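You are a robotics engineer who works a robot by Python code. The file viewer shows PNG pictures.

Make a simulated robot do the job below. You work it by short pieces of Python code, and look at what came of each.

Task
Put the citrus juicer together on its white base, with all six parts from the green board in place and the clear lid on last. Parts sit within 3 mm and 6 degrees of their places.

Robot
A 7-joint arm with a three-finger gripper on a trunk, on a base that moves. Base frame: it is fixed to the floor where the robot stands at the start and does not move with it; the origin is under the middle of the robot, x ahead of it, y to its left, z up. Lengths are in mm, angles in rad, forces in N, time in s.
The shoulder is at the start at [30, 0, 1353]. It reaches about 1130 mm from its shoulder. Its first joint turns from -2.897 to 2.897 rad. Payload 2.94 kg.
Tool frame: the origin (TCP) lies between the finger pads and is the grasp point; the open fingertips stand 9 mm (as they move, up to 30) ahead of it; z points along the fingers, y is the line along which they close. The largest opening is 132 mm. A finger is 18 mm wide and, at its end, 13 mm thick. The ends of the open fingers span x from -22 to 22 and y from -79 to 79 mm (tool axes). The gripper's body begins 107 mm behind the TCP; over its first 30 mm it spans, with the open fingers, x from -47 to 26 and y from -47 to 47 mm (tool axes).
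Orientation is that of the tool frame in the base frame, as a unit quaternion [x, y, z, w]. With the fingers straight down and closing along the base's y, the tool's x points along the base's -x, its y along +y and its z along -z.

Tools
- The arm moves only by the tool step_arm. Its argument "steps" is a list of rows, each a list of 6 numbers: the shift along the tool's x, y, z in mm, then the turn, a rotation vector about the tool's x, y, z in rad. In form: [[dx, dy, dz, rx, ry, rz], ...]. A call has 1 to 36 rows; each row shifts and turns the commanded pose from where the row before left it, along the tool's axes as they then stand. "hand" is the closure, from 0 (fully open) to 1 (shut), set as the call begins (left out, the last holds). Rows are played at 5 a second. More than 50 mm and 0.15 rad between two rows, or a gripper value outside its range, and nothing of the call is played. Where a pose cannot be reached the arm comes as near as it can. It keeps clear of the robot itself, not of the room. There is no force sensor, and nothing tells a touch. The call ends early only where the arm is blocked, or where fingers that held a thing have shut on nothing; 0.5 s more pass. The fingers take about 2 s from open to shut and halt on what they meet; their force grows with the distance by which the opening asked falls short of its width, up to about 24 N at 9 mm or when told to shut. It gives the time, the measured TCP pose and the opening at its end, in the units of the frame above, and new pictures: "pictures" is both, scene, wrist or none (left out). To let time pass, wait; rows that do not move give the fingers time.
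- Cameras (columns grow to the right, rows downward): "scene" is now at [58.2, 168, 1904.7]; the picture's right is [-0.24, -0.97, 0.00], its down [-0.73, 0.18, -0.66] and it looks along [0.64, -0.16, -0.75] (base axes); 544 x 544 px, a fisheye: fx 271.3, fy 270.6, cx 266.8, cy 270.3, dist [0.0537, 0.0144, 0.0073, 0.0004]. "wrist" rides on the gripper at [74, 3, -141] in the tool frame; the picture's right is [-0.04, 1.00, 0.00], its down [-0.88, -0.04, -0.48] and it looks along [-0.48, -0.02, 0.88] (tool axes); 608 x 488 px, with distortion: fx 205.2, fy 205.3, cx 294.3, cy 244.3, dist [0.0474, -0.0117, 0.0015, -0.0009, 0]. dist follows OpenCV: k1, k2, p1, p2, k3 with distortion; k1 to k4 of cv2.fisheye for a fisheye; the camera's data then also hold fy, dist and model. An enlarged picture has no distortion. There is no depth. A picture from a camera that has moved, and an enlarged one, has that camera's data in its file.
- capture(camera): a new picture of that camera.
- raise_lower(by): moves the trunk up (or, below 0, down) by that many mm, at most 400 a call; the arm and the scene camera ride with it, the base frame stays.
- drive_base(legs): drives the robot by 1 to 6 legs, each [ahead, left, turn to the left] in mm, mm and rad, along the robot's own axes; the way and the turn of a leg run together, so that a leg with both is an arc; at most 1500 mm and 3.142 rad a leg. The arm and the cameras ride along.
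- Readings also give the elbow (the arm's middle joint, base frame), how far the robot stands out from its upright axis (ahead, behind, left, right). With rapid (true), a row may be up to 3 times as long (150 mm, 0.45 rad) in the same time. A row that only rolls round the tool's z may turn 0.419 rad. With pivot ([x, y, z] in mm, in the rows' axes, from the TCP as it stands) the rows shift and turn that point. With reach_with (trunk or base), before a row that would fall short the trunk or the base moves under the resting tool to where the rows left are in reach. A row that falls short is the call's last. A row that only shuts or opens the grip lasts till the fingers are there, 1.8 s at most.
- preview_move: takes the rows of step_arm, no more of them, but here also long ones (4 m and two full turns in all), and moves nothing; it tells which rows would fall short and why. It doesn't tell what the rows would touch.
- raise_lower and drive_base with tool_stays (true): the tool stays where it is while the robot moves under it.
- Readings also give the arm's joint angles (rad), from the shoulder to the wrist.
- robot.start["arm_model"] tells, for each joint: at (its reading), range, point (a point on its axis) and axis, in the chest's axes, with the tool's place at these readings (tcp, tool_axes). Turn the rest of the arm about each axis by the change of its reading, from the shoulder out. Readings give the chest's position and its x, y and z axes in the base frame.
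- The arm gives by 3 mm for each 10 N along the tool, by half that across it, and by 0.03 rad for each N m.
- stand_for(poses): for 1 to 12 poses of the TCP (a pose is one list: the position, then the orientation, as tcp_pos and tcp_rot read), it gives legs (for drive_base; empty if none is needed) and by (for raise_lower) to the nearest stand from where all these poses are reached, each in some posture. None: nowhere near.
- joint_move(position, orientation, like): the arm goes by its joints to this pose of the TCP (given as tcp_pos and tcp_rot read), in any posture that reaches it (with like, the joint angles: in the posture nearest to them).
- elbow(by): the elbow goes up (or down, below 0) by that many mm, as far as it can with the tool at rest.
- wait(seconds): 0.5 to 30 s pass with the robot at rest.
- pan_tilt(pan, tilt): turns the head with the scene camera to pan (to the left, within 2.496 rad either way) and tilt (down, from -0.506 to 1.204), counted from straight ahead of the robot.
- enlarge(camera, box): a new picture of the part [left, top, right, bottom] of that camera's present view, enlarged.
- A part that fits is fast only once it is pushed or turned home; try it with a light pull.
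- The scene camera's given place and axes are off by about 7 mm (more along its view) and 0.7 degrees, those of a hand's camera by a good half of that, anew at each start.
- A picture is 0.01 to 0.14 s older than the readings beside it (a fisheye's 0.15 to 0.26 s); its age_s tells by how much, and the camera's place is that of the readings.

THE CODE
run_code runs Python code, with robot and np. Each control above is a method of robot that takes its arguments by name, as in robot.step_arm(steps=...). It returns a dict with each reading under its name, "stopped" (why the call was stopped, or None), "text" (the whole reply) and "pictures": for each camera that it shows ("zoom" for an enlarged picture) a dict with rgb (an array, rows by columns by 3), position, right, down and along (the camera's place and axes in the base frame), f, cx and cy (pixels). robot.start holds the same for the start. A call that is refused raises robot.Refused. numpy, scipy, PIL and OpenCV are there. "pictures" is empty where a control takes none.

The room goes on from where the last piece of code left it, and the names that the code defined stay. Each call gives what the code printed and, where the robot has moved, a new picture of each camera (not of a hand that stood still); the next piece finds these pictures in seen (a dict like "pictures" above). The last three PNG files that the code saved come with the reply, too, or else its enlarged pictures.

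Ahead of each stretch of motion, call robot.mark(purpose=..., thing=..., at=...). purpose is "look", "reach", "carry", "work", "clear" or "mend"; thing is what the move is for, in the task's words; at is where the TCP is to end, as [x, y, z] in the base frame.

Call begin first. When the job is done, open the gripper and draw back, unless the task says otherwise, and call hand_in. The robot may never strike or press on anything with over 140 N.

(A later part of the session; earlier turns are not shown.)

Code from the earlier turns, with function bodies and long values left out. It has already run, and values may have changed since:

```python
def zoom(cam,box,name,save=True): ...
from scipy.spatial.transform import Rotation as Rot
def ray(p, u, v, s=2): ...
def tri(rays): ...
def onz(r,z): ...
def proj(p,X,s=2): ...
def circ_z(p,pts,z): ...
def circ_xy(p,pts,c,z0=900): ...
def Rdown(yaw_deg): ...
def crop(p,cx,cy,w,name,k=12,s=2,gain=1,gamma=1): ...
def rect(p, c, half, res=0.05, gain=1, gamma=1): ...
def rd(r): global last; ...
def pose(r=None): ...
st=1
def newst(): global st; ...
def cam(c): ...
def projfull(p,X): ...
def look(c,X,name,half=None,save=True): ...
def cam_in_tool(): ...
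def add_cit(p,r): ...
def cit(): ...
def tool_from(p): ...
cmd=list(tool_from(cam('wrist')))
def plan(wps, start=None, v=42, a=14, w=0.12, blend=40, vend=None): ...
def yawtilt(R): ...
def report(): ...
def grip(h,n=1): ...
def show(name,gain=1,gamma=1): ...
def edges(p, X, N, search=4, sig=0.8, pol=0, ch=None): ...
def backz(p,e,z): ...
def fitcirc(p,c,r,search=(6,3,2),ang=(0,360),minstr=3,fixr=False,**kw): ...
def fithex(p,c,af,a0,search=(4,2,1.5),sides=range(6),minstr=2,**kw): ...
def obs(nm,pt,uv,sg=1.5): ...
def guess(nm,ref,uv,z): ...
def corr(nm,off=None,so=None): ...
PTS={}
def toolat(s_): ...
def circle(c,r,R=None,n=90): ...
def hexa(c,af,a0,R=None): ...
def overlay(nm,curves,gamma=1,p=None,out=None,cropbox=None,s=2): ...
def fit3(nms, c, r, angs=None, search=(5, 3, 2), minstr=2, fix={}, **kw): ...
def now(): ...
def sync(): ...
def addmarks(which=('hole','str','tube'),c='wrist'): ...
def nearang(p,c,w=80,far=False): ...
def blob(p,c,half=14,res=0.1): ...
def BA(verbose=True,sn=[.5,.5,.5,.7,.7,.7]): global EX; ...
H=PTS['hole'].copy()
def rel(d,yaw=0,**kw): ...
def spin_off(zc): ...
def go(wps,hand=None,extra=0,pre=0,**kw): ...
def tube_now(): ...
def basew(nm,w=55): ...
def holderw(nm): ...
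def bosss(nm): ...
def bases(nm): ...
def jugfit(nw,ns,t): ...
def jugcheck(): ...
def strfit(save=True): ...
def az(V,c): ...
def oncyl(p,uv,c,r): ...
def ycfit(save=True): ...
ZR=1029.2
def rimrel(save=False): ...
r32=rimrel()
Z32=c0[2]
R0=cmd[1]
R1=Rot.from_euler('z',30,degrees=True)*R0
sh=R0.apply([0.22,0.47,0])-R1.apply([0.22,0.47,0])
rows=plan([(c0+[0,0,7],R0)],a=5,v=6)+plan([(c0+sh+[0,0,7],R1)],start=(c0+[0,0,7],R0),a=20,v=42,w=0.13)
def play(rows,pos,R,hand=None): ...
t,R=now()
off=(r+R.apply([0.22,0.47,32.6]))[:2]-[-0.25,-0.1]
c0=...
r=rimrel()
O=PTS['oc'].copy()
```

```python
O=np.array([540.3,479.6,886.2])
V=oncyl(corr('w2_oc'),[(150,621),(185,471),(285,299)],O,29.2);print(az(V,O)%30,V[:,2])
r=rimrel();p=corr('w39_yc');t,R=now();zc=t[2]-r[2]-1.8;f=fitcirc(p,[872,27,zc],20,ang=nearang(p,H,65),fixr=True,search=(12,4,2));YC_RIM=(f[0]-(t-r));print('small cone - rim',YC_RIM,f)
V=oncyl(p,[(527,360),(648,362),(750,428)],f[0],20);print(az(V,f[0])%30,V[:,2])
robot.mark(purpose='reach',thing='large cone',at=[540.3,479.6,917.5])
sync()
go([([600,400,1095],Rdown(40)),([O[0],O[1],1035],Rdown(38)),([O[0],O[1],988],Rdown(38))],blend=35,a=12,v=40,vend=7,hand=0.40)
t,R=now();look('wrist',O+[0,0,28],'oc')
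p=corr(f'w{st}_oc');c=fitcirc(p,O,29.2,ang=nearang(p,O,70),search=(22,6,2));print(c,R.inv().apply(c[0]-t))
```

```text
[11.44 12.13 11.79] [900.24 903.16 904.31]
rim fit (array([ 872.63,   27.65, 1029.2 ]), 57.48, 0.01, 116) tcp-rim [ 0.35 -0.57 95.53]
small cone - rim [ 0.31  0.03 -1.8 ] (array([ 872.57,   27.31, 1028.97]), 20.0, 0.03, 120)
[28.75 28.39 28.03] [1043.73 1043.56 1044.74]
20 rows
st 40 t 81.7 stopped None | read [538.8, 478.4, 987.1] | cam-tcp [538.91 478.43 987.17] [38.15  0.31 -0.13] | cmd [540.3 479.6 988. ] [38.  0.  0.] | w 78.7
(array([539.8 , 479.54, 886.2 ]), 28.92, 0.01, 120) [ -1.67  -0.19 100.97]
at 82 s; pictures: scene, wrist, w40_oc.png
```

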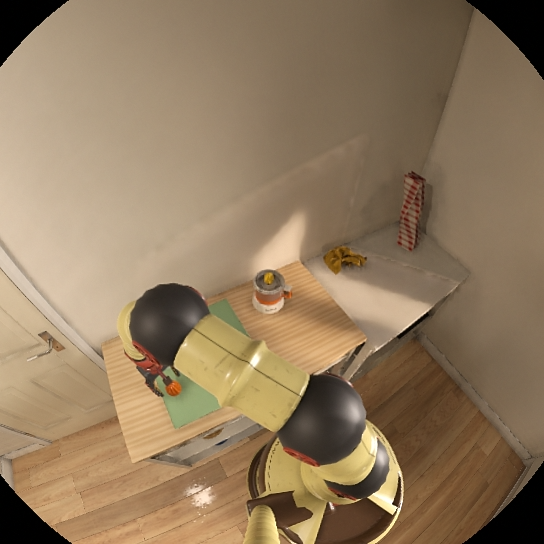

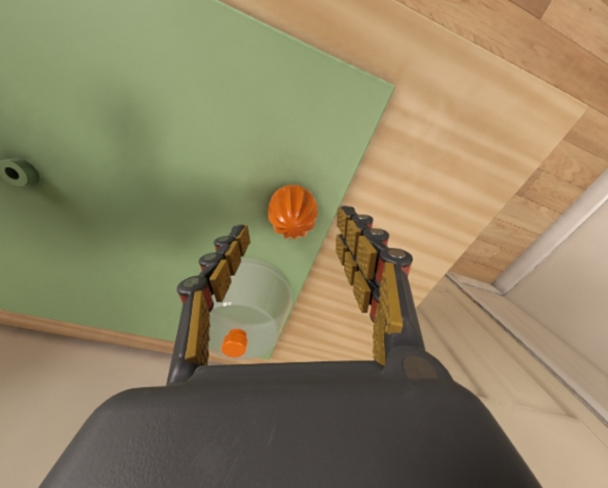

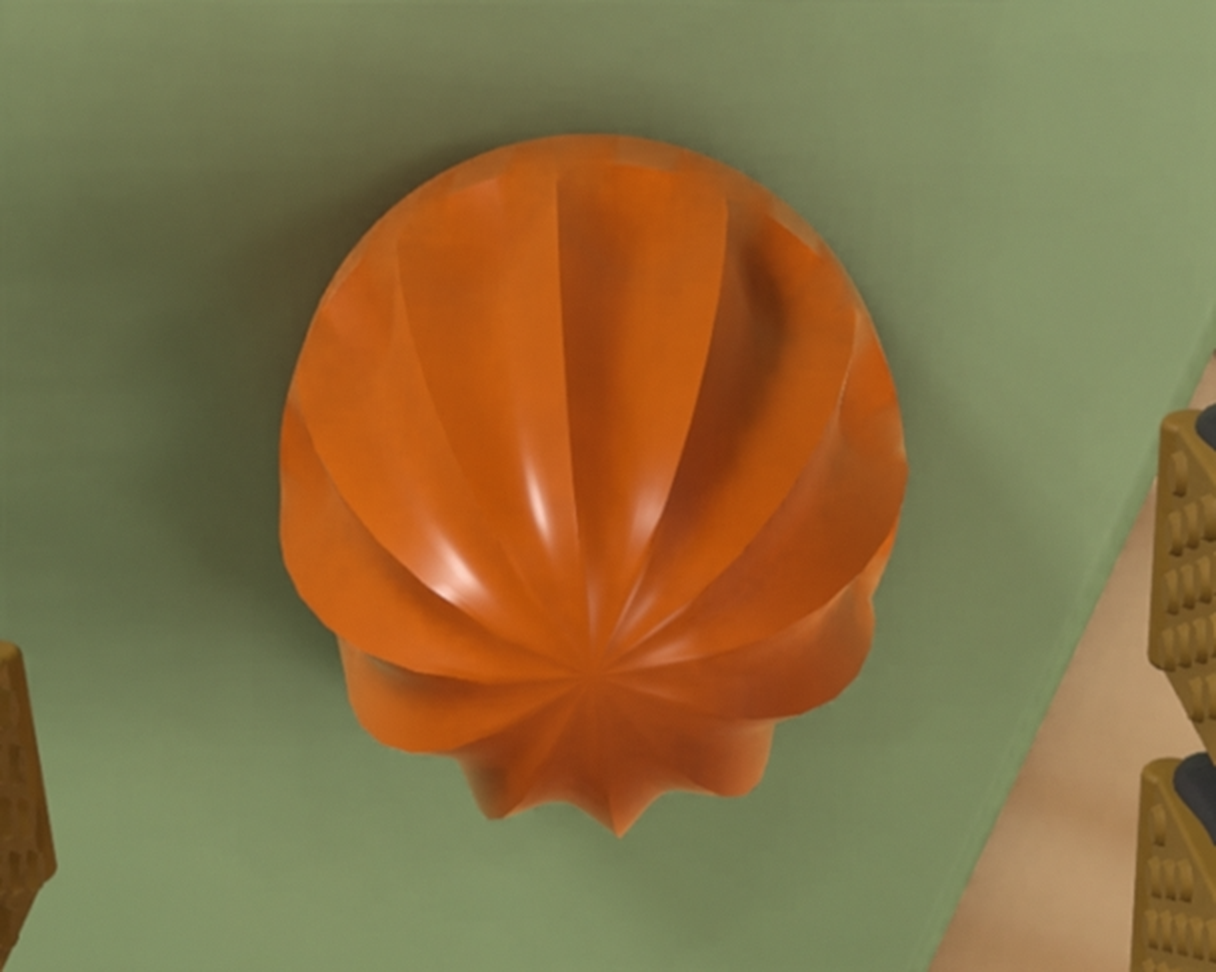

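```python
look('wrist',[698,505,930],'lid',half=70,save=False);look('scene',H+[0,0,70],'jc')
V=oncyl(p,[(398,250),(556,180),(727,207),(857,318)],c[0],29);print(az(V,c[0])%30,V[:,2])
sync()
go([([c[0][0],c[0][1],965],Rdown(38)),([c[0][0],c[0][1],917.5],Rdown(38))],a=7,v=18,blend=8,vend=5)
def ocfit(save=True,dz=31.3):
    t,R=now();look('wrist',t+R.apply([0,0,5]),'oc',half=58,save=save)
    p=corr(f'w{st}_oc');c0=t+R.apply([0,0,dz]);c=fitcirc(p,c0,29,ang=nearang(p,c0,62),fixr=False,search=(16,5,2));o=R.inv().apply(c[0]-t);print('cone',c,o);return c,o
c,o=ocfit(False)
if np.abs(o[:2]).max()<1.6:
    grip(1.0);c,o=ocfit()
```

```text
[ 9.81 11.38 11.78 13.2 ] [908.67 904.41 904.42 907.46]
7 rows
st 41 t 83.5 stopped None | read [539.2, 479.7, 916.7] | cam-tcp [538.64 480.76 917.01] [38.13 -0.18 -0.03] | cmd [539.8  479.54 917.5 ] [38.  0.  0.] | w 78.7
cone (array([539.01, 480.99, 885.71]), 28.97, 0.01, 120) [-0.35 -0.01 31.3 ]
st 42 t 85.0 stopped None | read [539.2, 479.1, 916.9] | cam-tcp [539.26 479.81 919.1 ] [38.11 -0.1   0.46] | cmd [539.8  479.54 917.5 ] [38.  0.  0.] | w 56.8
cone (array([538.81, 480.07, 887.8 ]), 28.92, 0.0, 120) [ 0.09  0.72 31.3 ]
at 85 s; pictures: scene, wrist, s40_jc.png, w42_oc.png
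```

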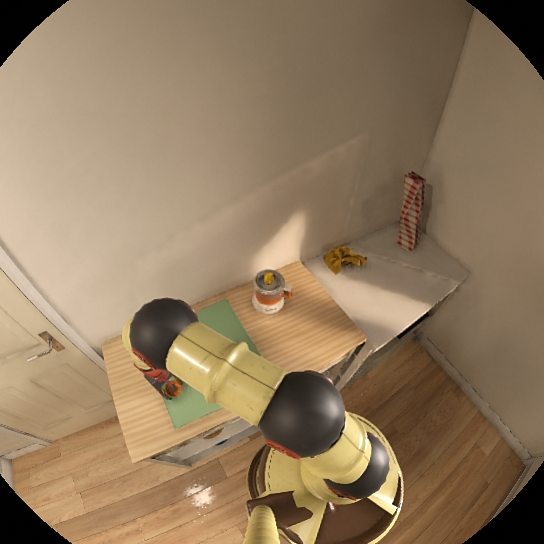

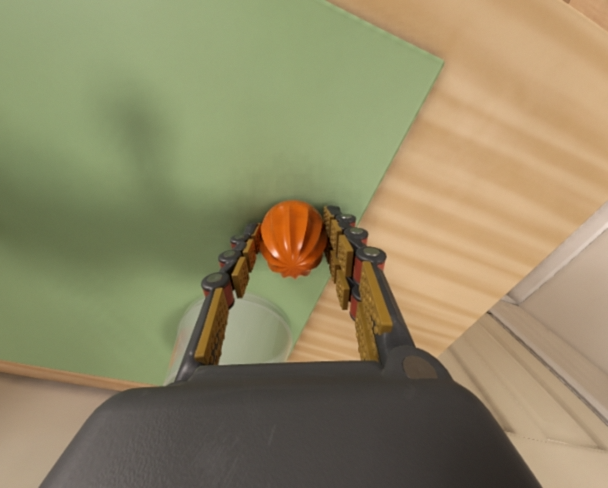

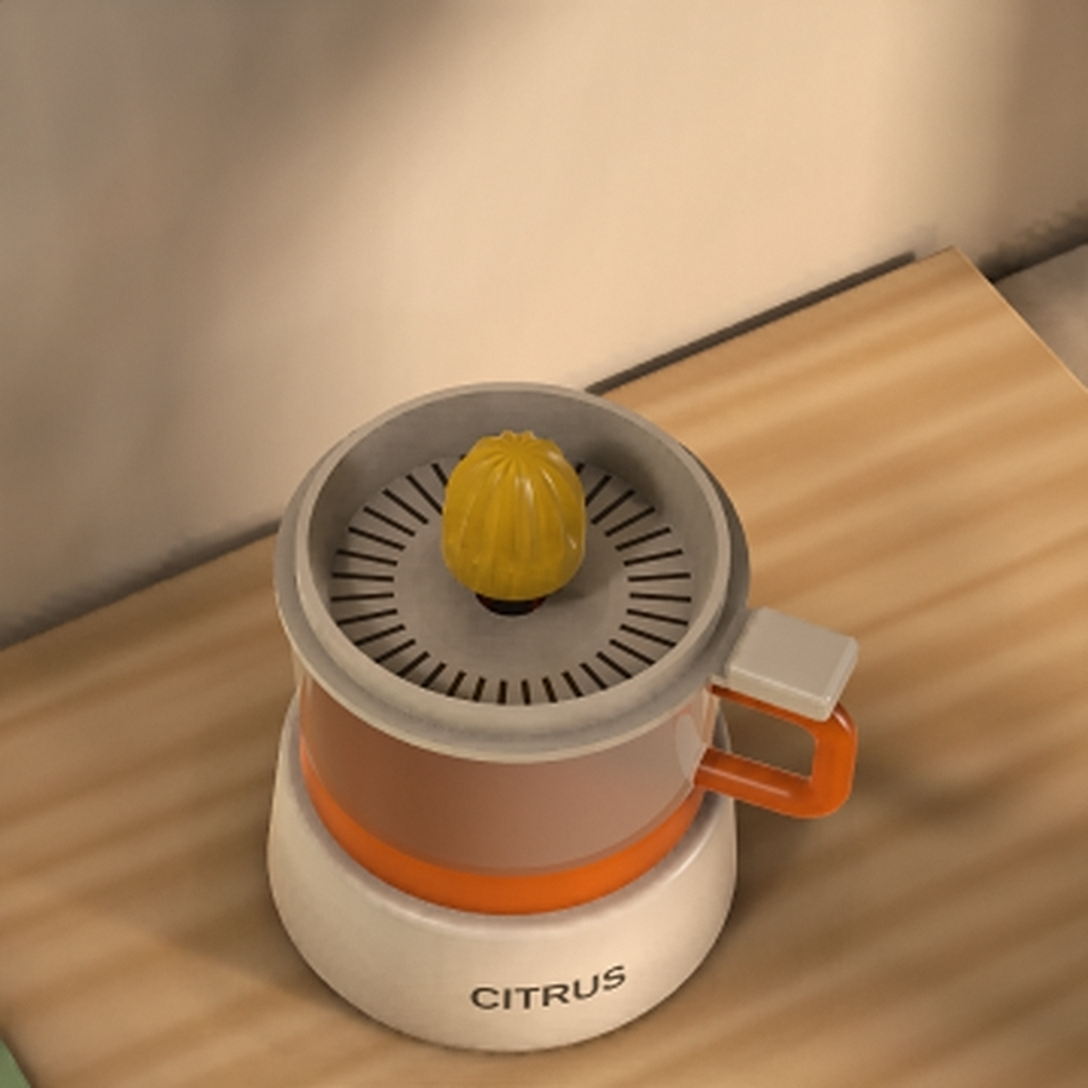

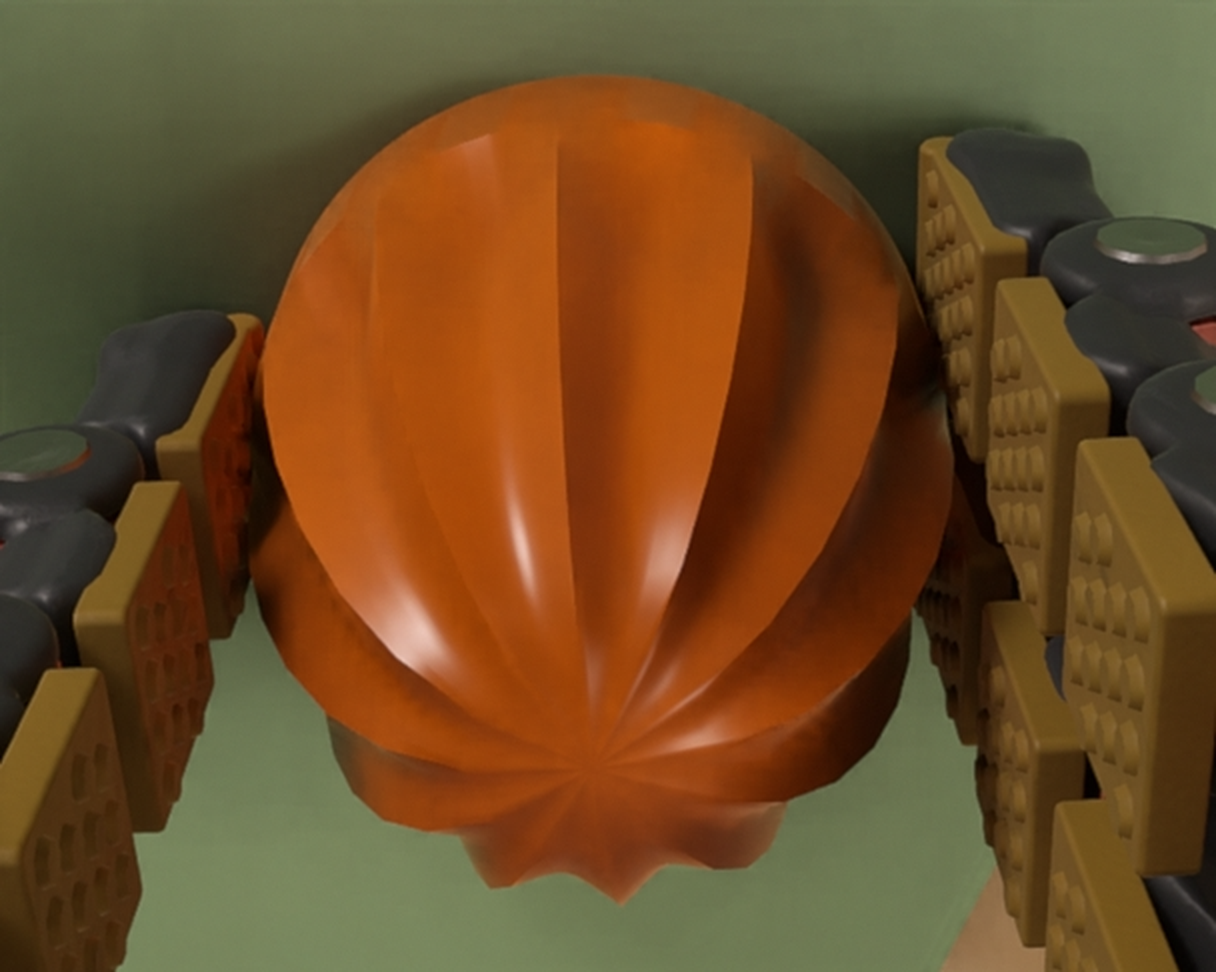

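```python
robot.mark(purpose='carry',thing='large cone',at=[871.5,26.5,1050])
sync()
go([([cmd[0][0],cmd[0][1],1040],Rdown(38)),([740,200,1142],Rdown(30)),([871.5,26.6,1124],Rdown(24.8))],blend=70,a=10,v=38,vend=6)
c,o=ocfit(False);r=rimrel(True);t,R=now();print('cone - small cone',r+R.apply(o)-YC_RIM);look('scene',H+[0,0,90],'oc');
```

```text
23 rows
st 43 t 90.0 stopped None | read [870.1, 22.9, 1122.2] | cam-tcp [ 869.7    23.68 1121.42] [24.92 -0.11 -0.27] | cmd [ 871.5   26.6 1124. ] [24.8  0.   0. ] | w 56.8
cone (array([ 869.31,   24.36, 1090.12]), 28.86, 0.01, 120) [ 0.19  0.68 31.3 ]
rim fit (array([ 870.81,   26.85, 1029.2 ]), 57.16, 0.01, 119) tcp-rim [-1.03 -3.13 91.98]
cone - small cone [-1.74 -2.48 62.48]
at 90 s; pictures: scene, wrist, w43_str.png, s43_oc.png
```

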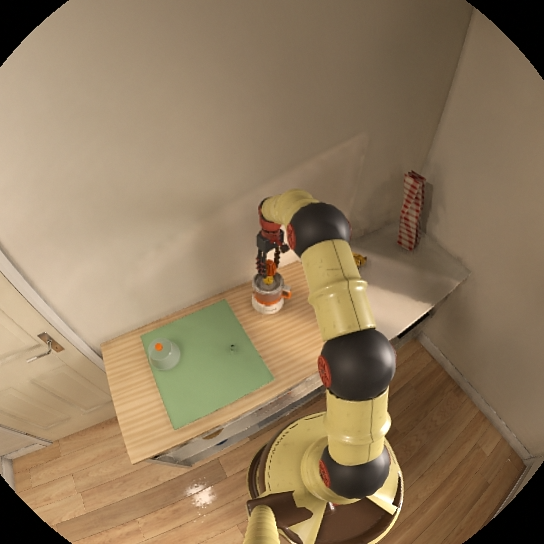

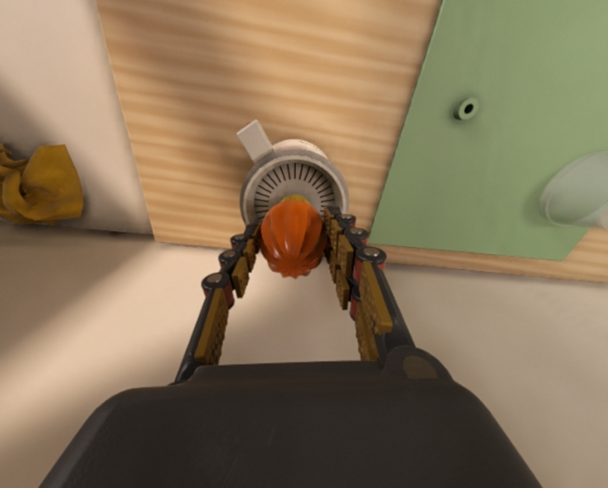

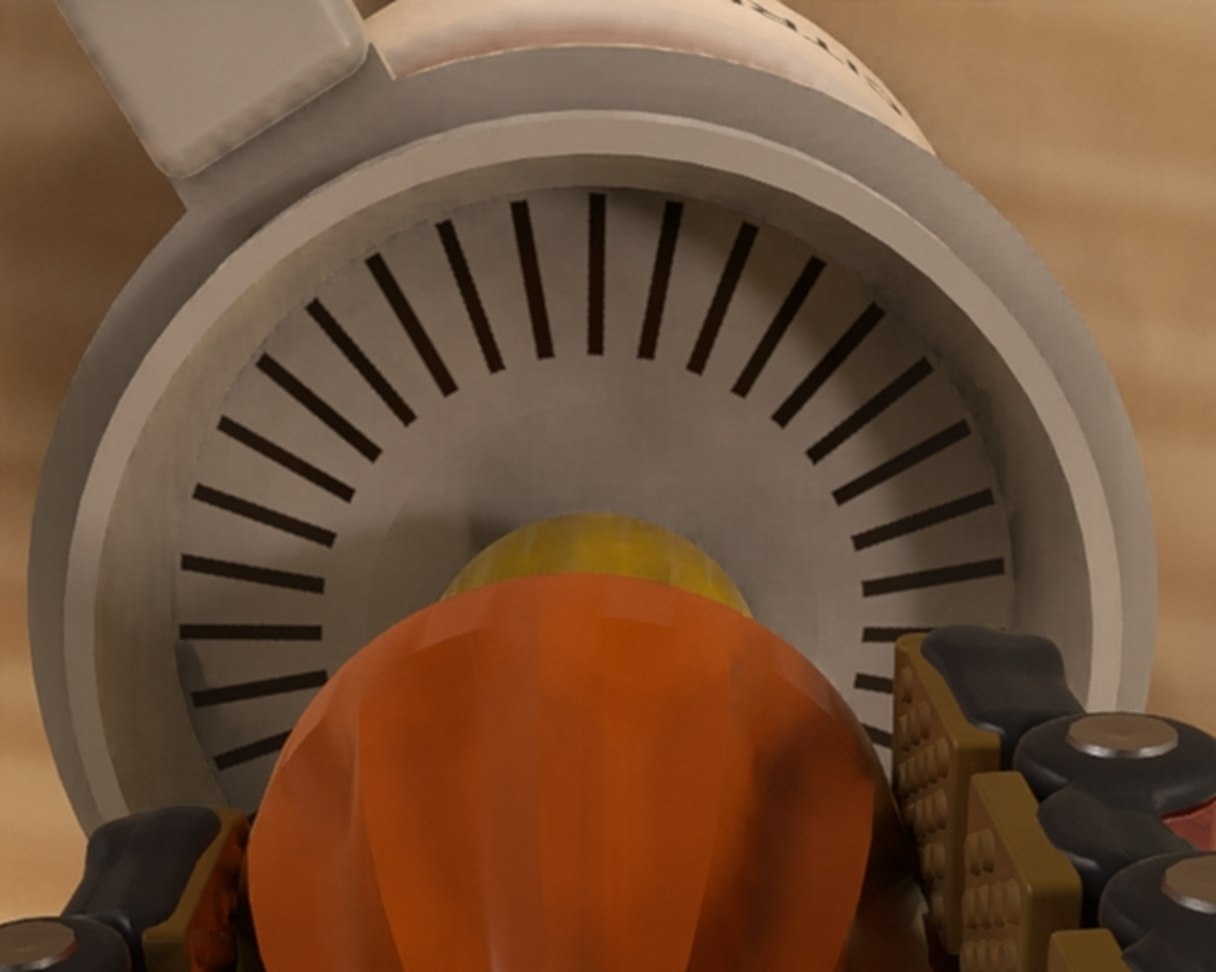

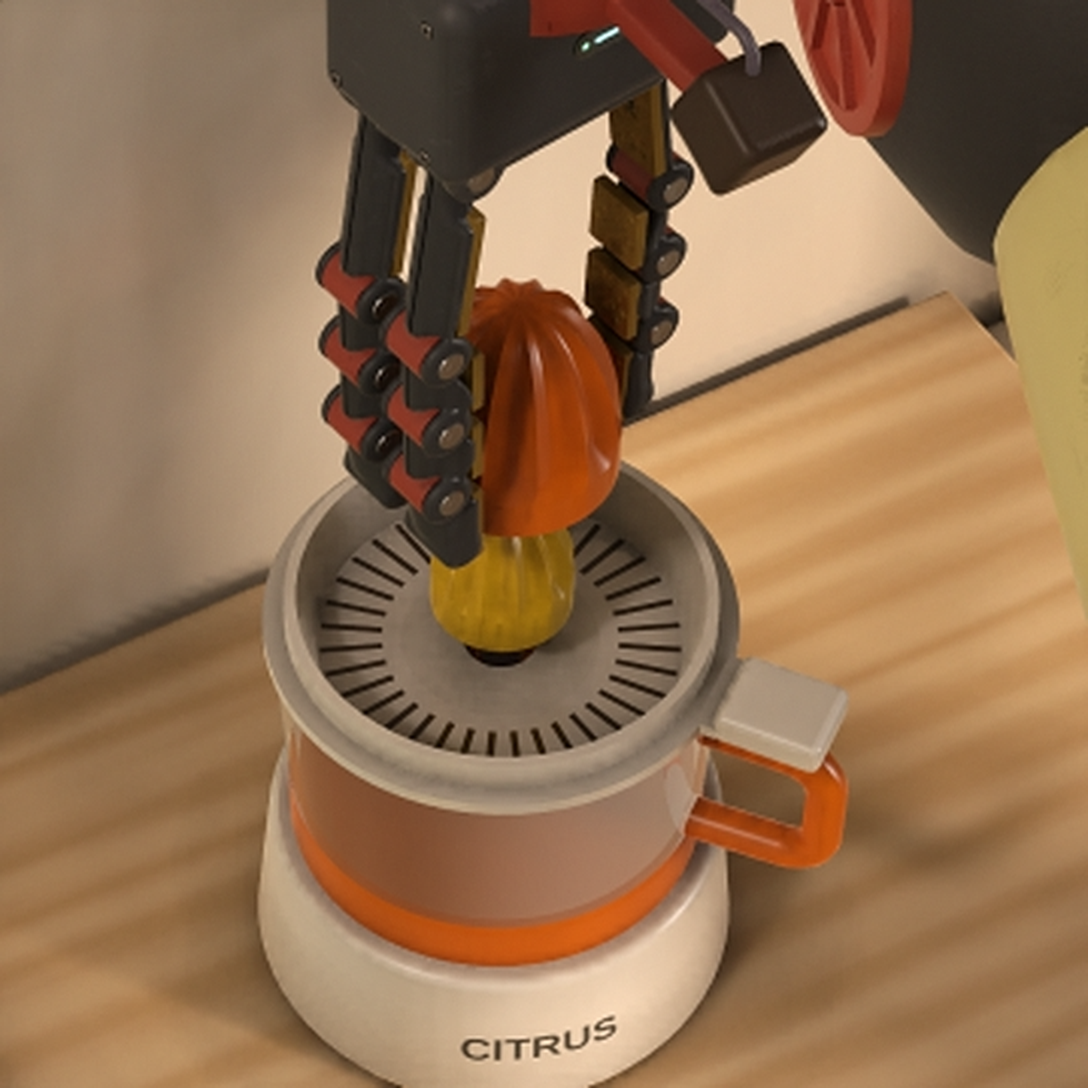

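```python
d=r+R.apply(o)-YC_RIM
c0=cmd[0].copy();R0=cmd[1];Z43=c0[2];d43=d.copy()
go([(c0+[-d[0],-d[1],-15],R0),(c0+[-d[0],-d[1],-45],R0)],a=5,v=13,blend=5,vend=3)
def occheck(save=False):
    c,o=ocfit(False);r=rimrel(save);t,R=now();d=r+R.apply(o)-YC_RIM;print('cone - small cone',d,'short by',(d[2]-d43[2])-(cmd[0][2]-Z43));return d
d=occheck()
if np.abs(d[:2]).max()<2 and d[2]<20.5:
    c0=cmd[0].copy()
    go([(c0+[-d[0],-d[1],-3],R0),(c0+[-d[0],-d[1],-d[2]-1],R0)],a=3,v=5,blend=1,vend=1.5)
    d=occheck(True);look('scene',H+[0,0,70],'oc')
```

```text
7 rows
st 44 t 91.7 stopped None | read [871.8, 27.5, 1076.6] | cam-tcp [ 871.52   26.86 1076.43] [24.88 -0.2  -0.27] | cmd [ 873.24   29.08 1079.  ] [24.8  0.   0. ] | w 56.8
cone (array([ 871.14,   27.53, 1045.13]), 28.82, 0.02, 120) [ 0.23  0.67 31.3 ]
rim fit (array([ 870.84,   26.72, 1029.2 ]), 57.1, 0.02, 117) tcp-rim [ 0.68  0.15 47.23]
cone - small cone [-0.01  0.78 17.73] short by 0.2481962709821417
7 rows
st 45 t 93.3 stopped None | read [872.5, 24.5, 1059.2] | cam-tcp [ 872.53   26.31 1059.29] [24.95 -0.21 -0.36] | cmd [ 873.26   28.3  1060.27] [24.8  0.   0. ] | w 56.8
cone (array([ 871.98,   26.92, 1027.99]), 28.65, 0.02, 116) [ 0.43  0.66 31.3 ]
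rim fit (array([ 871.38,   27.3 , 1029.2 ]), 57.26, 0.02, 117) tcp-rim [ 1.36 -0.91 29.61]
cone - small cone [ 0.49 -0.33  0.11] short by 1.3608134623452912
at 93 s; pictures: scene, wrist, w45_str.png, s45_oc.png
```

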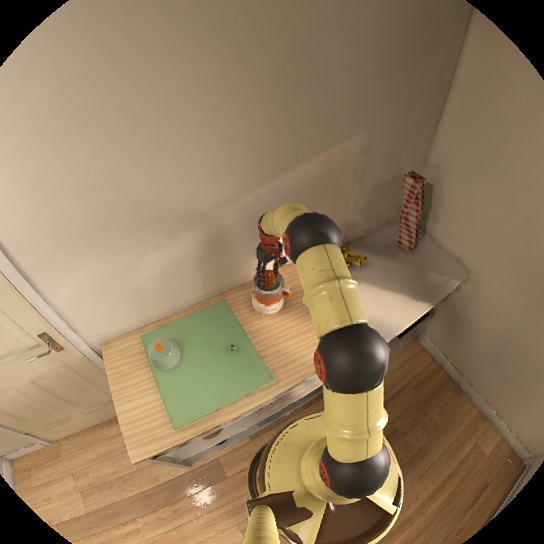

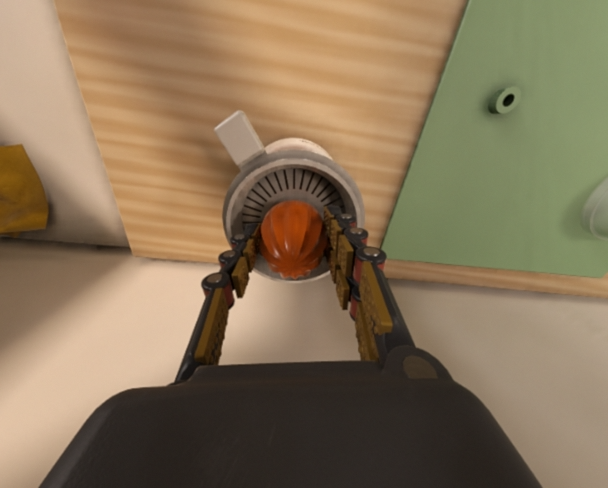

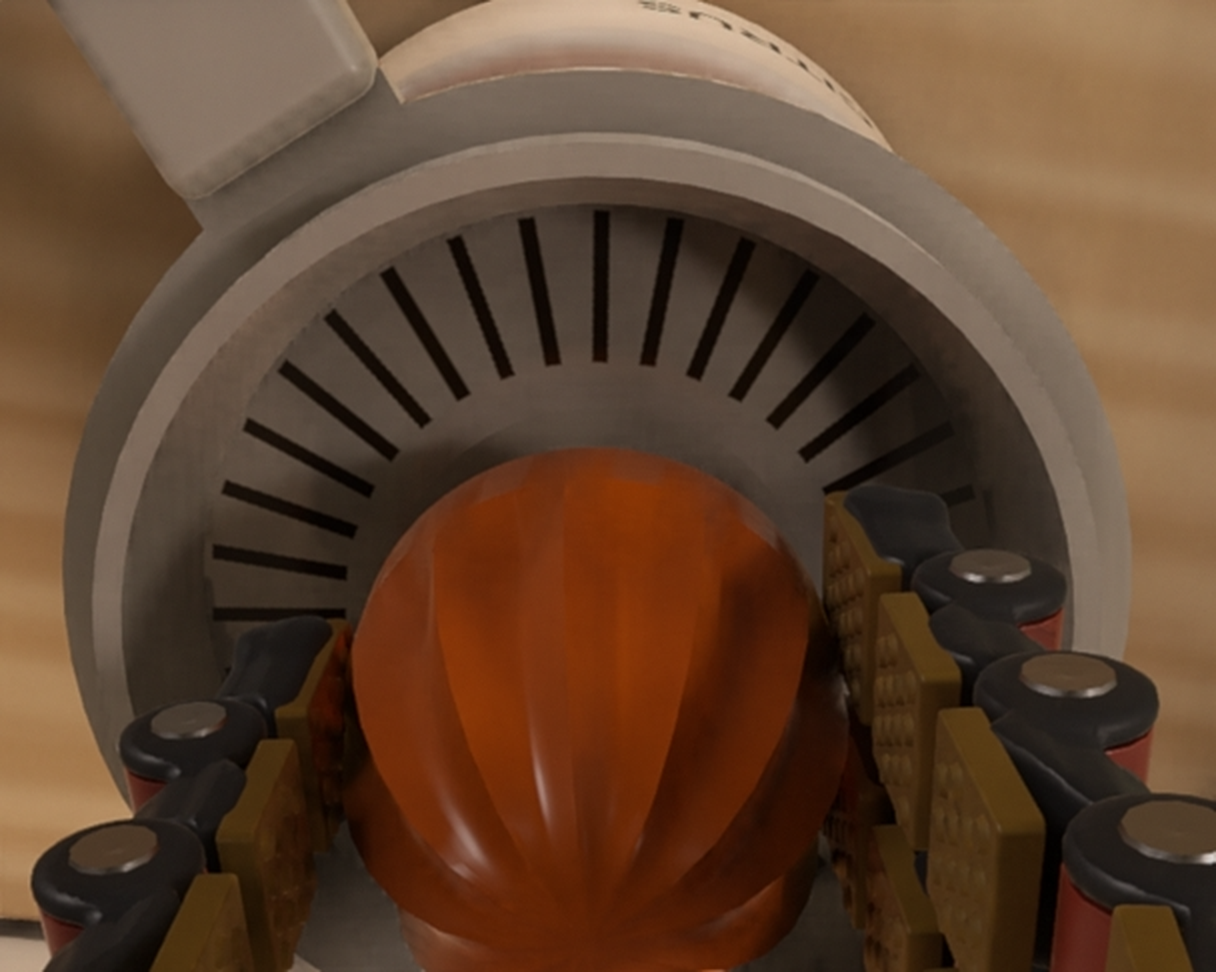

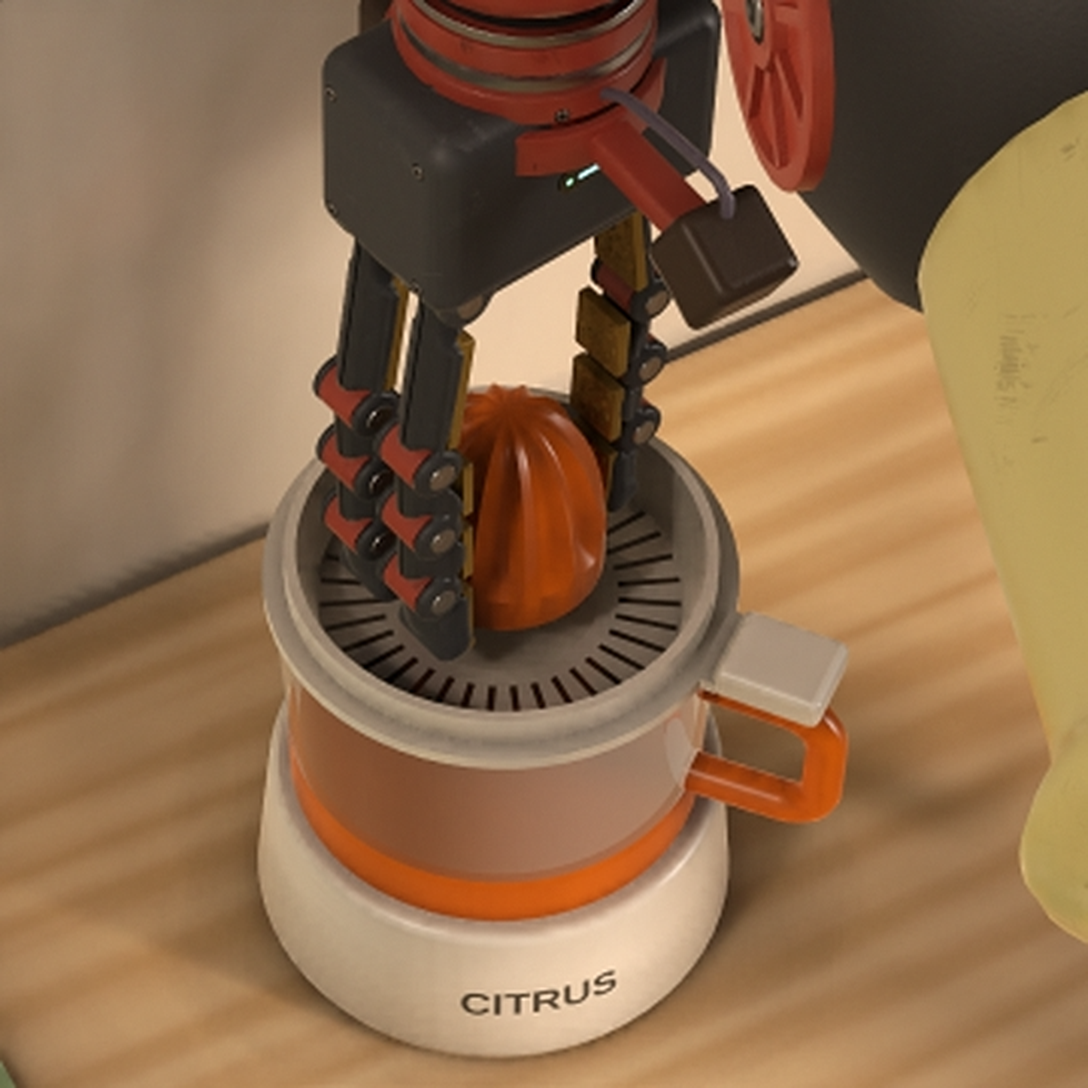

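```python
rel([-0.4,0.3,-3.5],a=2,v=3)
d=occheck()
L=np.array([698,505.,886.2])
q=corr('s_lid');cc=circ_z(q,[(275,490),(340,552),(440,572),(580,520),(680,420),(706,320),(660,225)],886.2);print('lid bottom',cc)
print('lid top',circ_xy(q,[(254,320),(330,190),(470,134),(570,170),(592,240),(530,350),(370,420),(280,388)],cc[0]))
print('knob',tri([ray(q,401,234),ray(corr('w2_knob'),830,595)]))
show('w40_lid');show('w12_lid')
```

```text
3 rows
st 46 t 94.1 stopped None | read [872.6, 24.9, 1058.9] | cam-tcp [ 871.43   27.65 1058.75] [24.88 -0.43 -0.35] | cmd [ 872.86   28.6  1056.77] [24.8  0.   0. ] | w 56.8
cone (array([ 870.92,   28.33, 1027.45]), 28.62, 0.02, 115) [ 0.47  0.75 31.3 ]
rim fit (array([ 870.2 ,   28.29, 1029.2 ]), 57.19, 0.02, 118) tcp-rim [ 1.35 -0.59 29.29]
cone - small cone [ 0.52  0.05 -0.21] short by 4.534704064622247
lid bottom (array([692.39, 505.47]), np.float64(68.53), np.float64(0.66))
lid top (array([949.35,  49.81]), np.float64(1.47))
knob (array([688.57, 502.17, 978.7 ]), [0.15, 0.15])
at 94 s; pictures: scene, wrist, w40_lid_v.png, w12_lid_v.png
```

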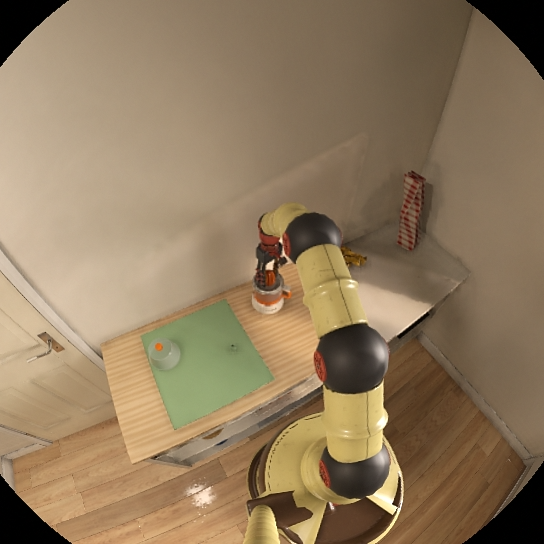

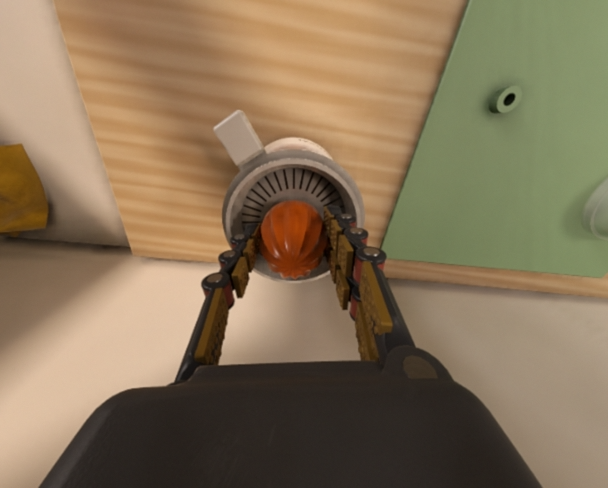

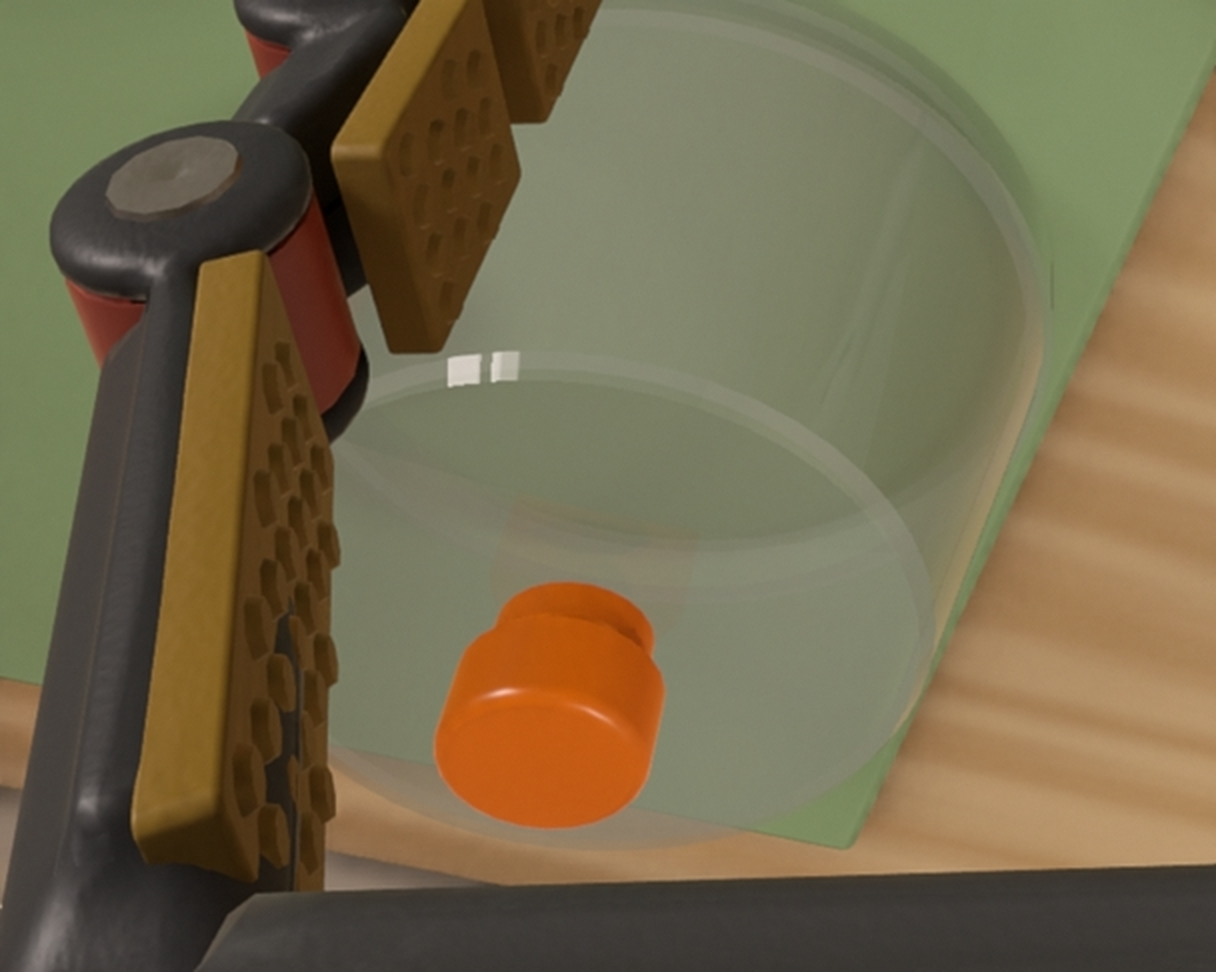

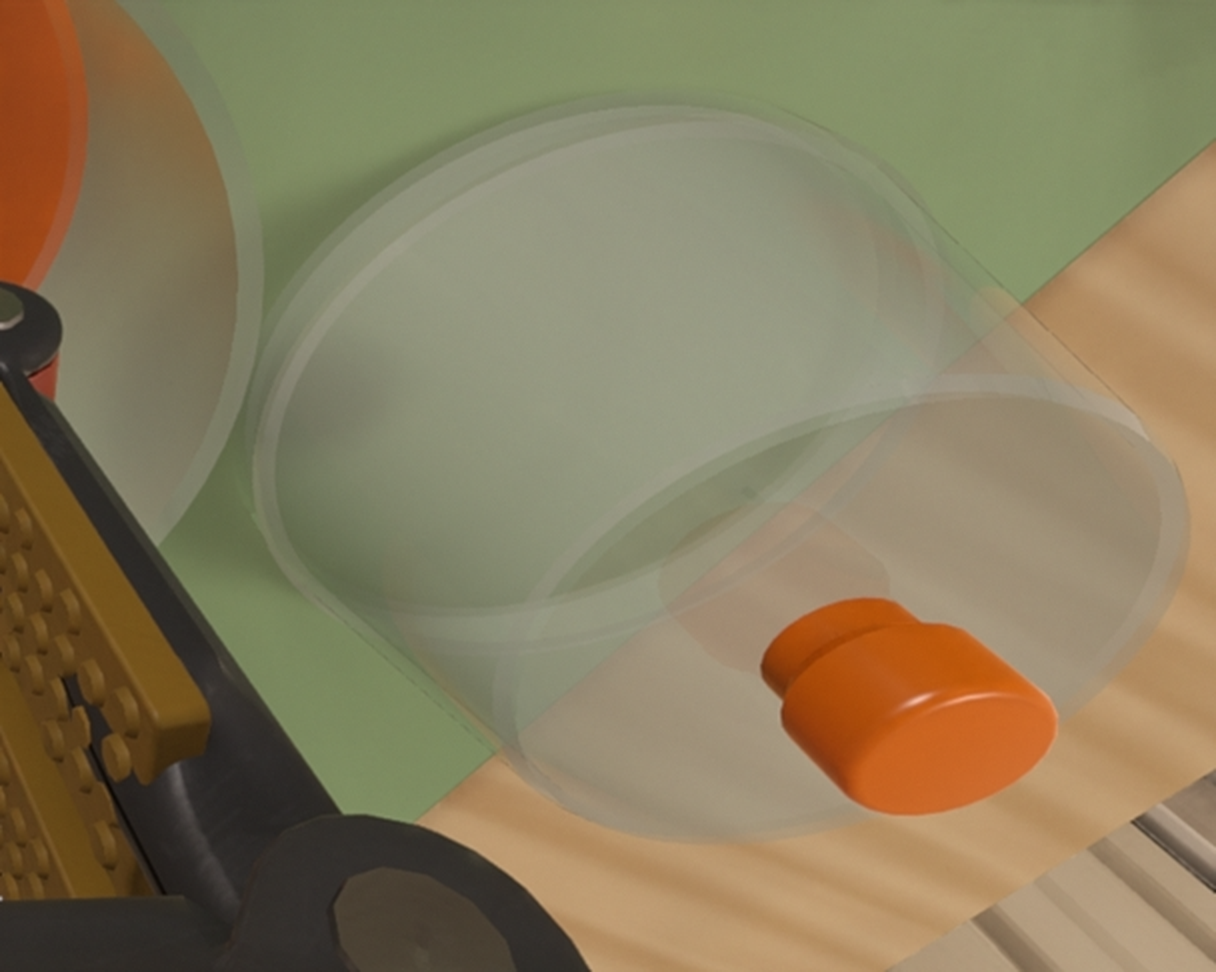

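```python
K=tri([ray(corr('s_lid'),401,234),ray(corr('w2_knob'),830,595),ray(corr('w40_lid'),545,760),ray(corr('w12_lid'),952,755)]);print(K);K=K[0]
print('neck base',fit3(['w40_lid','w12_lid','w2_knob'],[K[0],K[1],955],11,[nearang(corr(n),K,55) for n in['w40_lid','w12_lid','w2_knob']],search=(10,4,2),minstr=5))
print(circ_xy(corr('w40_lid'),[(500,612),(530,589),(570,582),(620,595),(654,630)],K,955),circ_xy(corr('w12_lid'),[(761,667),(790,625),(870,598),(905,608)],K,955))
print('top far',circ_xy(corr('w12_lid'),[(1190,510),(1100,690),(730,843),(560,810),(495,720)],K,955))
print('top plate edge',circ_xy(corr('w12_lid'),[(1160,510),(980,396),(800,430),(570,595),(521,720)],K,955))
print('step out',circ_xy(corr('w12_lid'),[(254,470),(330,305),(500,168),(690,119),(290,575)],K,895))
print('step in',circ_xy(corr('w12_lid'),[(274,470),(340,320),(500,190),(700,137)],K,895))
print('bottom',circ_xy(corr('w12_lid'),[(300,265),(400,177),(520,115),(660,88),(800,115)],K,886))
print('knob far edge',circ_xy(corr('w40_lid'),[(434,745),(460,800),(545,828),(630,803),(656,755)],K,977))
print('knob low edge',circ_xy(corr('w40_lid'),[(470,645),(500,625),(560,616),(620,632),(655,665)],K,965))
show('w3_lid');show('w25_lid')
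```

```text
(array([688.62, 503.18, 977.52]), [0.86, 0.61, 1.13, 0.4])
neck base (array([693.46, 504.78, 953.74,  11.12]), 0.027, [100, 0, 9])
(array([957.69,  10.96]), np.float64(0.28)) (array([958.61,  11.06]), np.float64(0.18))
top far (array([956.91,  49.73]), np.float64(0.54))
top plate edge (array([956.59,  46.05]), np.float64(1.21))
step out (array([898.7 ,  65.56]), np.float64(0.69))
step in (array([900.3 ,  62.63]), np.float64(0.35))
bottom (array([886.72,  66.67]), np.float64(0.21))
knob far edge (array([976.11,  14.39]), np.float64(0.68))
knob low edge (array([965.21,  13.57]), np.float64(0.15))
at 94 s; pictures: w3_lid_v.png, w25_lid_v.png
```

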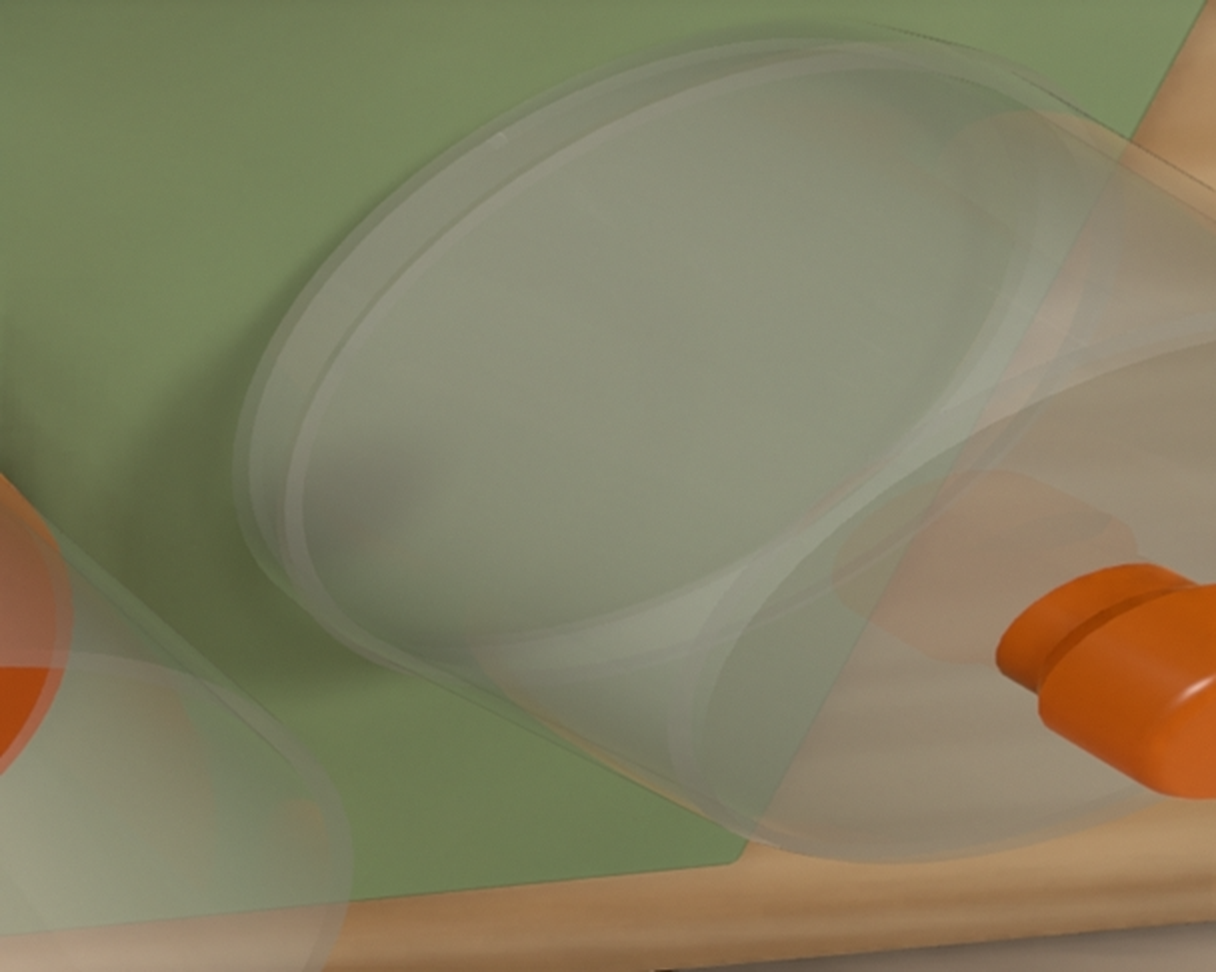

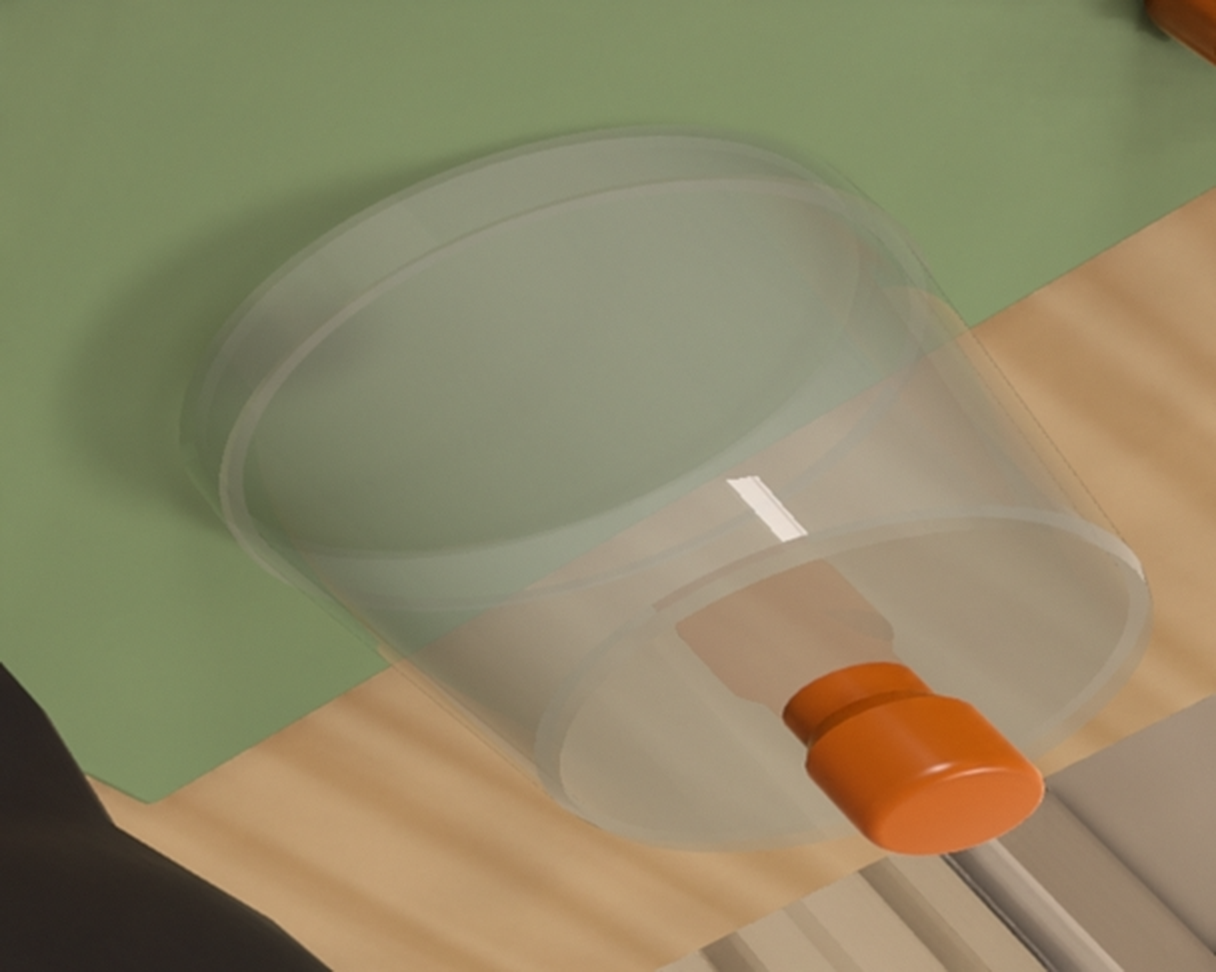

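```python
robot.mark(purpose='clear',thing='large cone',at=[871.5,27,1138])
rel([0,0,4.0],hand=0.47,extra=3)
assert last['gripper_width']>65
rel([0,0,80],a=12,v=30)
look('scene',H+[0,0,70],'oc',save=False);look('wrist',[871,27,1050],'oc')
r=rimrel();p=corr(f'w{st}_oc');t,R=now();zc=t[2]-r[2]-1.8;f=fitcirc(p,[872,27,zc],28.9,ang=nearang(p,H,65),fixr=True,search=(14,4,2));print('large cone - rim',f[0]-(t-r),f)
robot.mark(purpose='reach',thing='clear lid',at=[688.6,503.2,990])
sync()
go([([715,435,1122],Rdown(36)),([K[0],K[1],1068],Rdown(38)),([K[0],K[1],1026],Rdown(38))],blend=30,a=12,v=40,vend=7,hand=0.62)
t,R=now();look('wrist',K,'knob');look('wrist',K-[0,0,50],'lid',half=85,save=False);look('scene',H+[0,0,70],'jc');
```

```text
5 rows
st 47 t 95.1 stopped None | read [871.4, 26.5, 1057.7] | cam-tcp [ 871.67   25.91 1058.22] [24.4  -0.32 -0.2 ] | cmd [ 872.86   28.6  1060.77] [24.8  0.   0. ] | w 69.6
6 rows
st 48 t 96.8 stopped None | read [872.1, 27.2, 1137.5] | cam-tcp [ 871.48   25.54 1137.97] [24.56 -0.27 -0.24] | cmd [ 872.86   28.6  1140.77] [24.8  0.   0. ] | w 69.6
rim fit (array([ 871.04,   26.49, 1029.2 ]), 57.2, 0.02, 120) tcp-rim [  0.57  -0.89 108.33]
large cone - rim [ 0.83 -0.32 -1.8 ] (array([ 871.74,   26.11, 1027.84]), 28.9, 0.02, 120)
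19 rows
st 49 t 101.0 stopped None | read [686.8, 504.2, 1027.2] | cam-tcp [ 687.36  504.24 1026.88] [38.13  0.19 -0.06] | cmd [ 688.62  503.18 1026.  ] [38.  0.  0.] | w 49.7
at 101 s; pictures: scene, wrist, w48_oc.png, w49_knob.png, s49_jc.png
```

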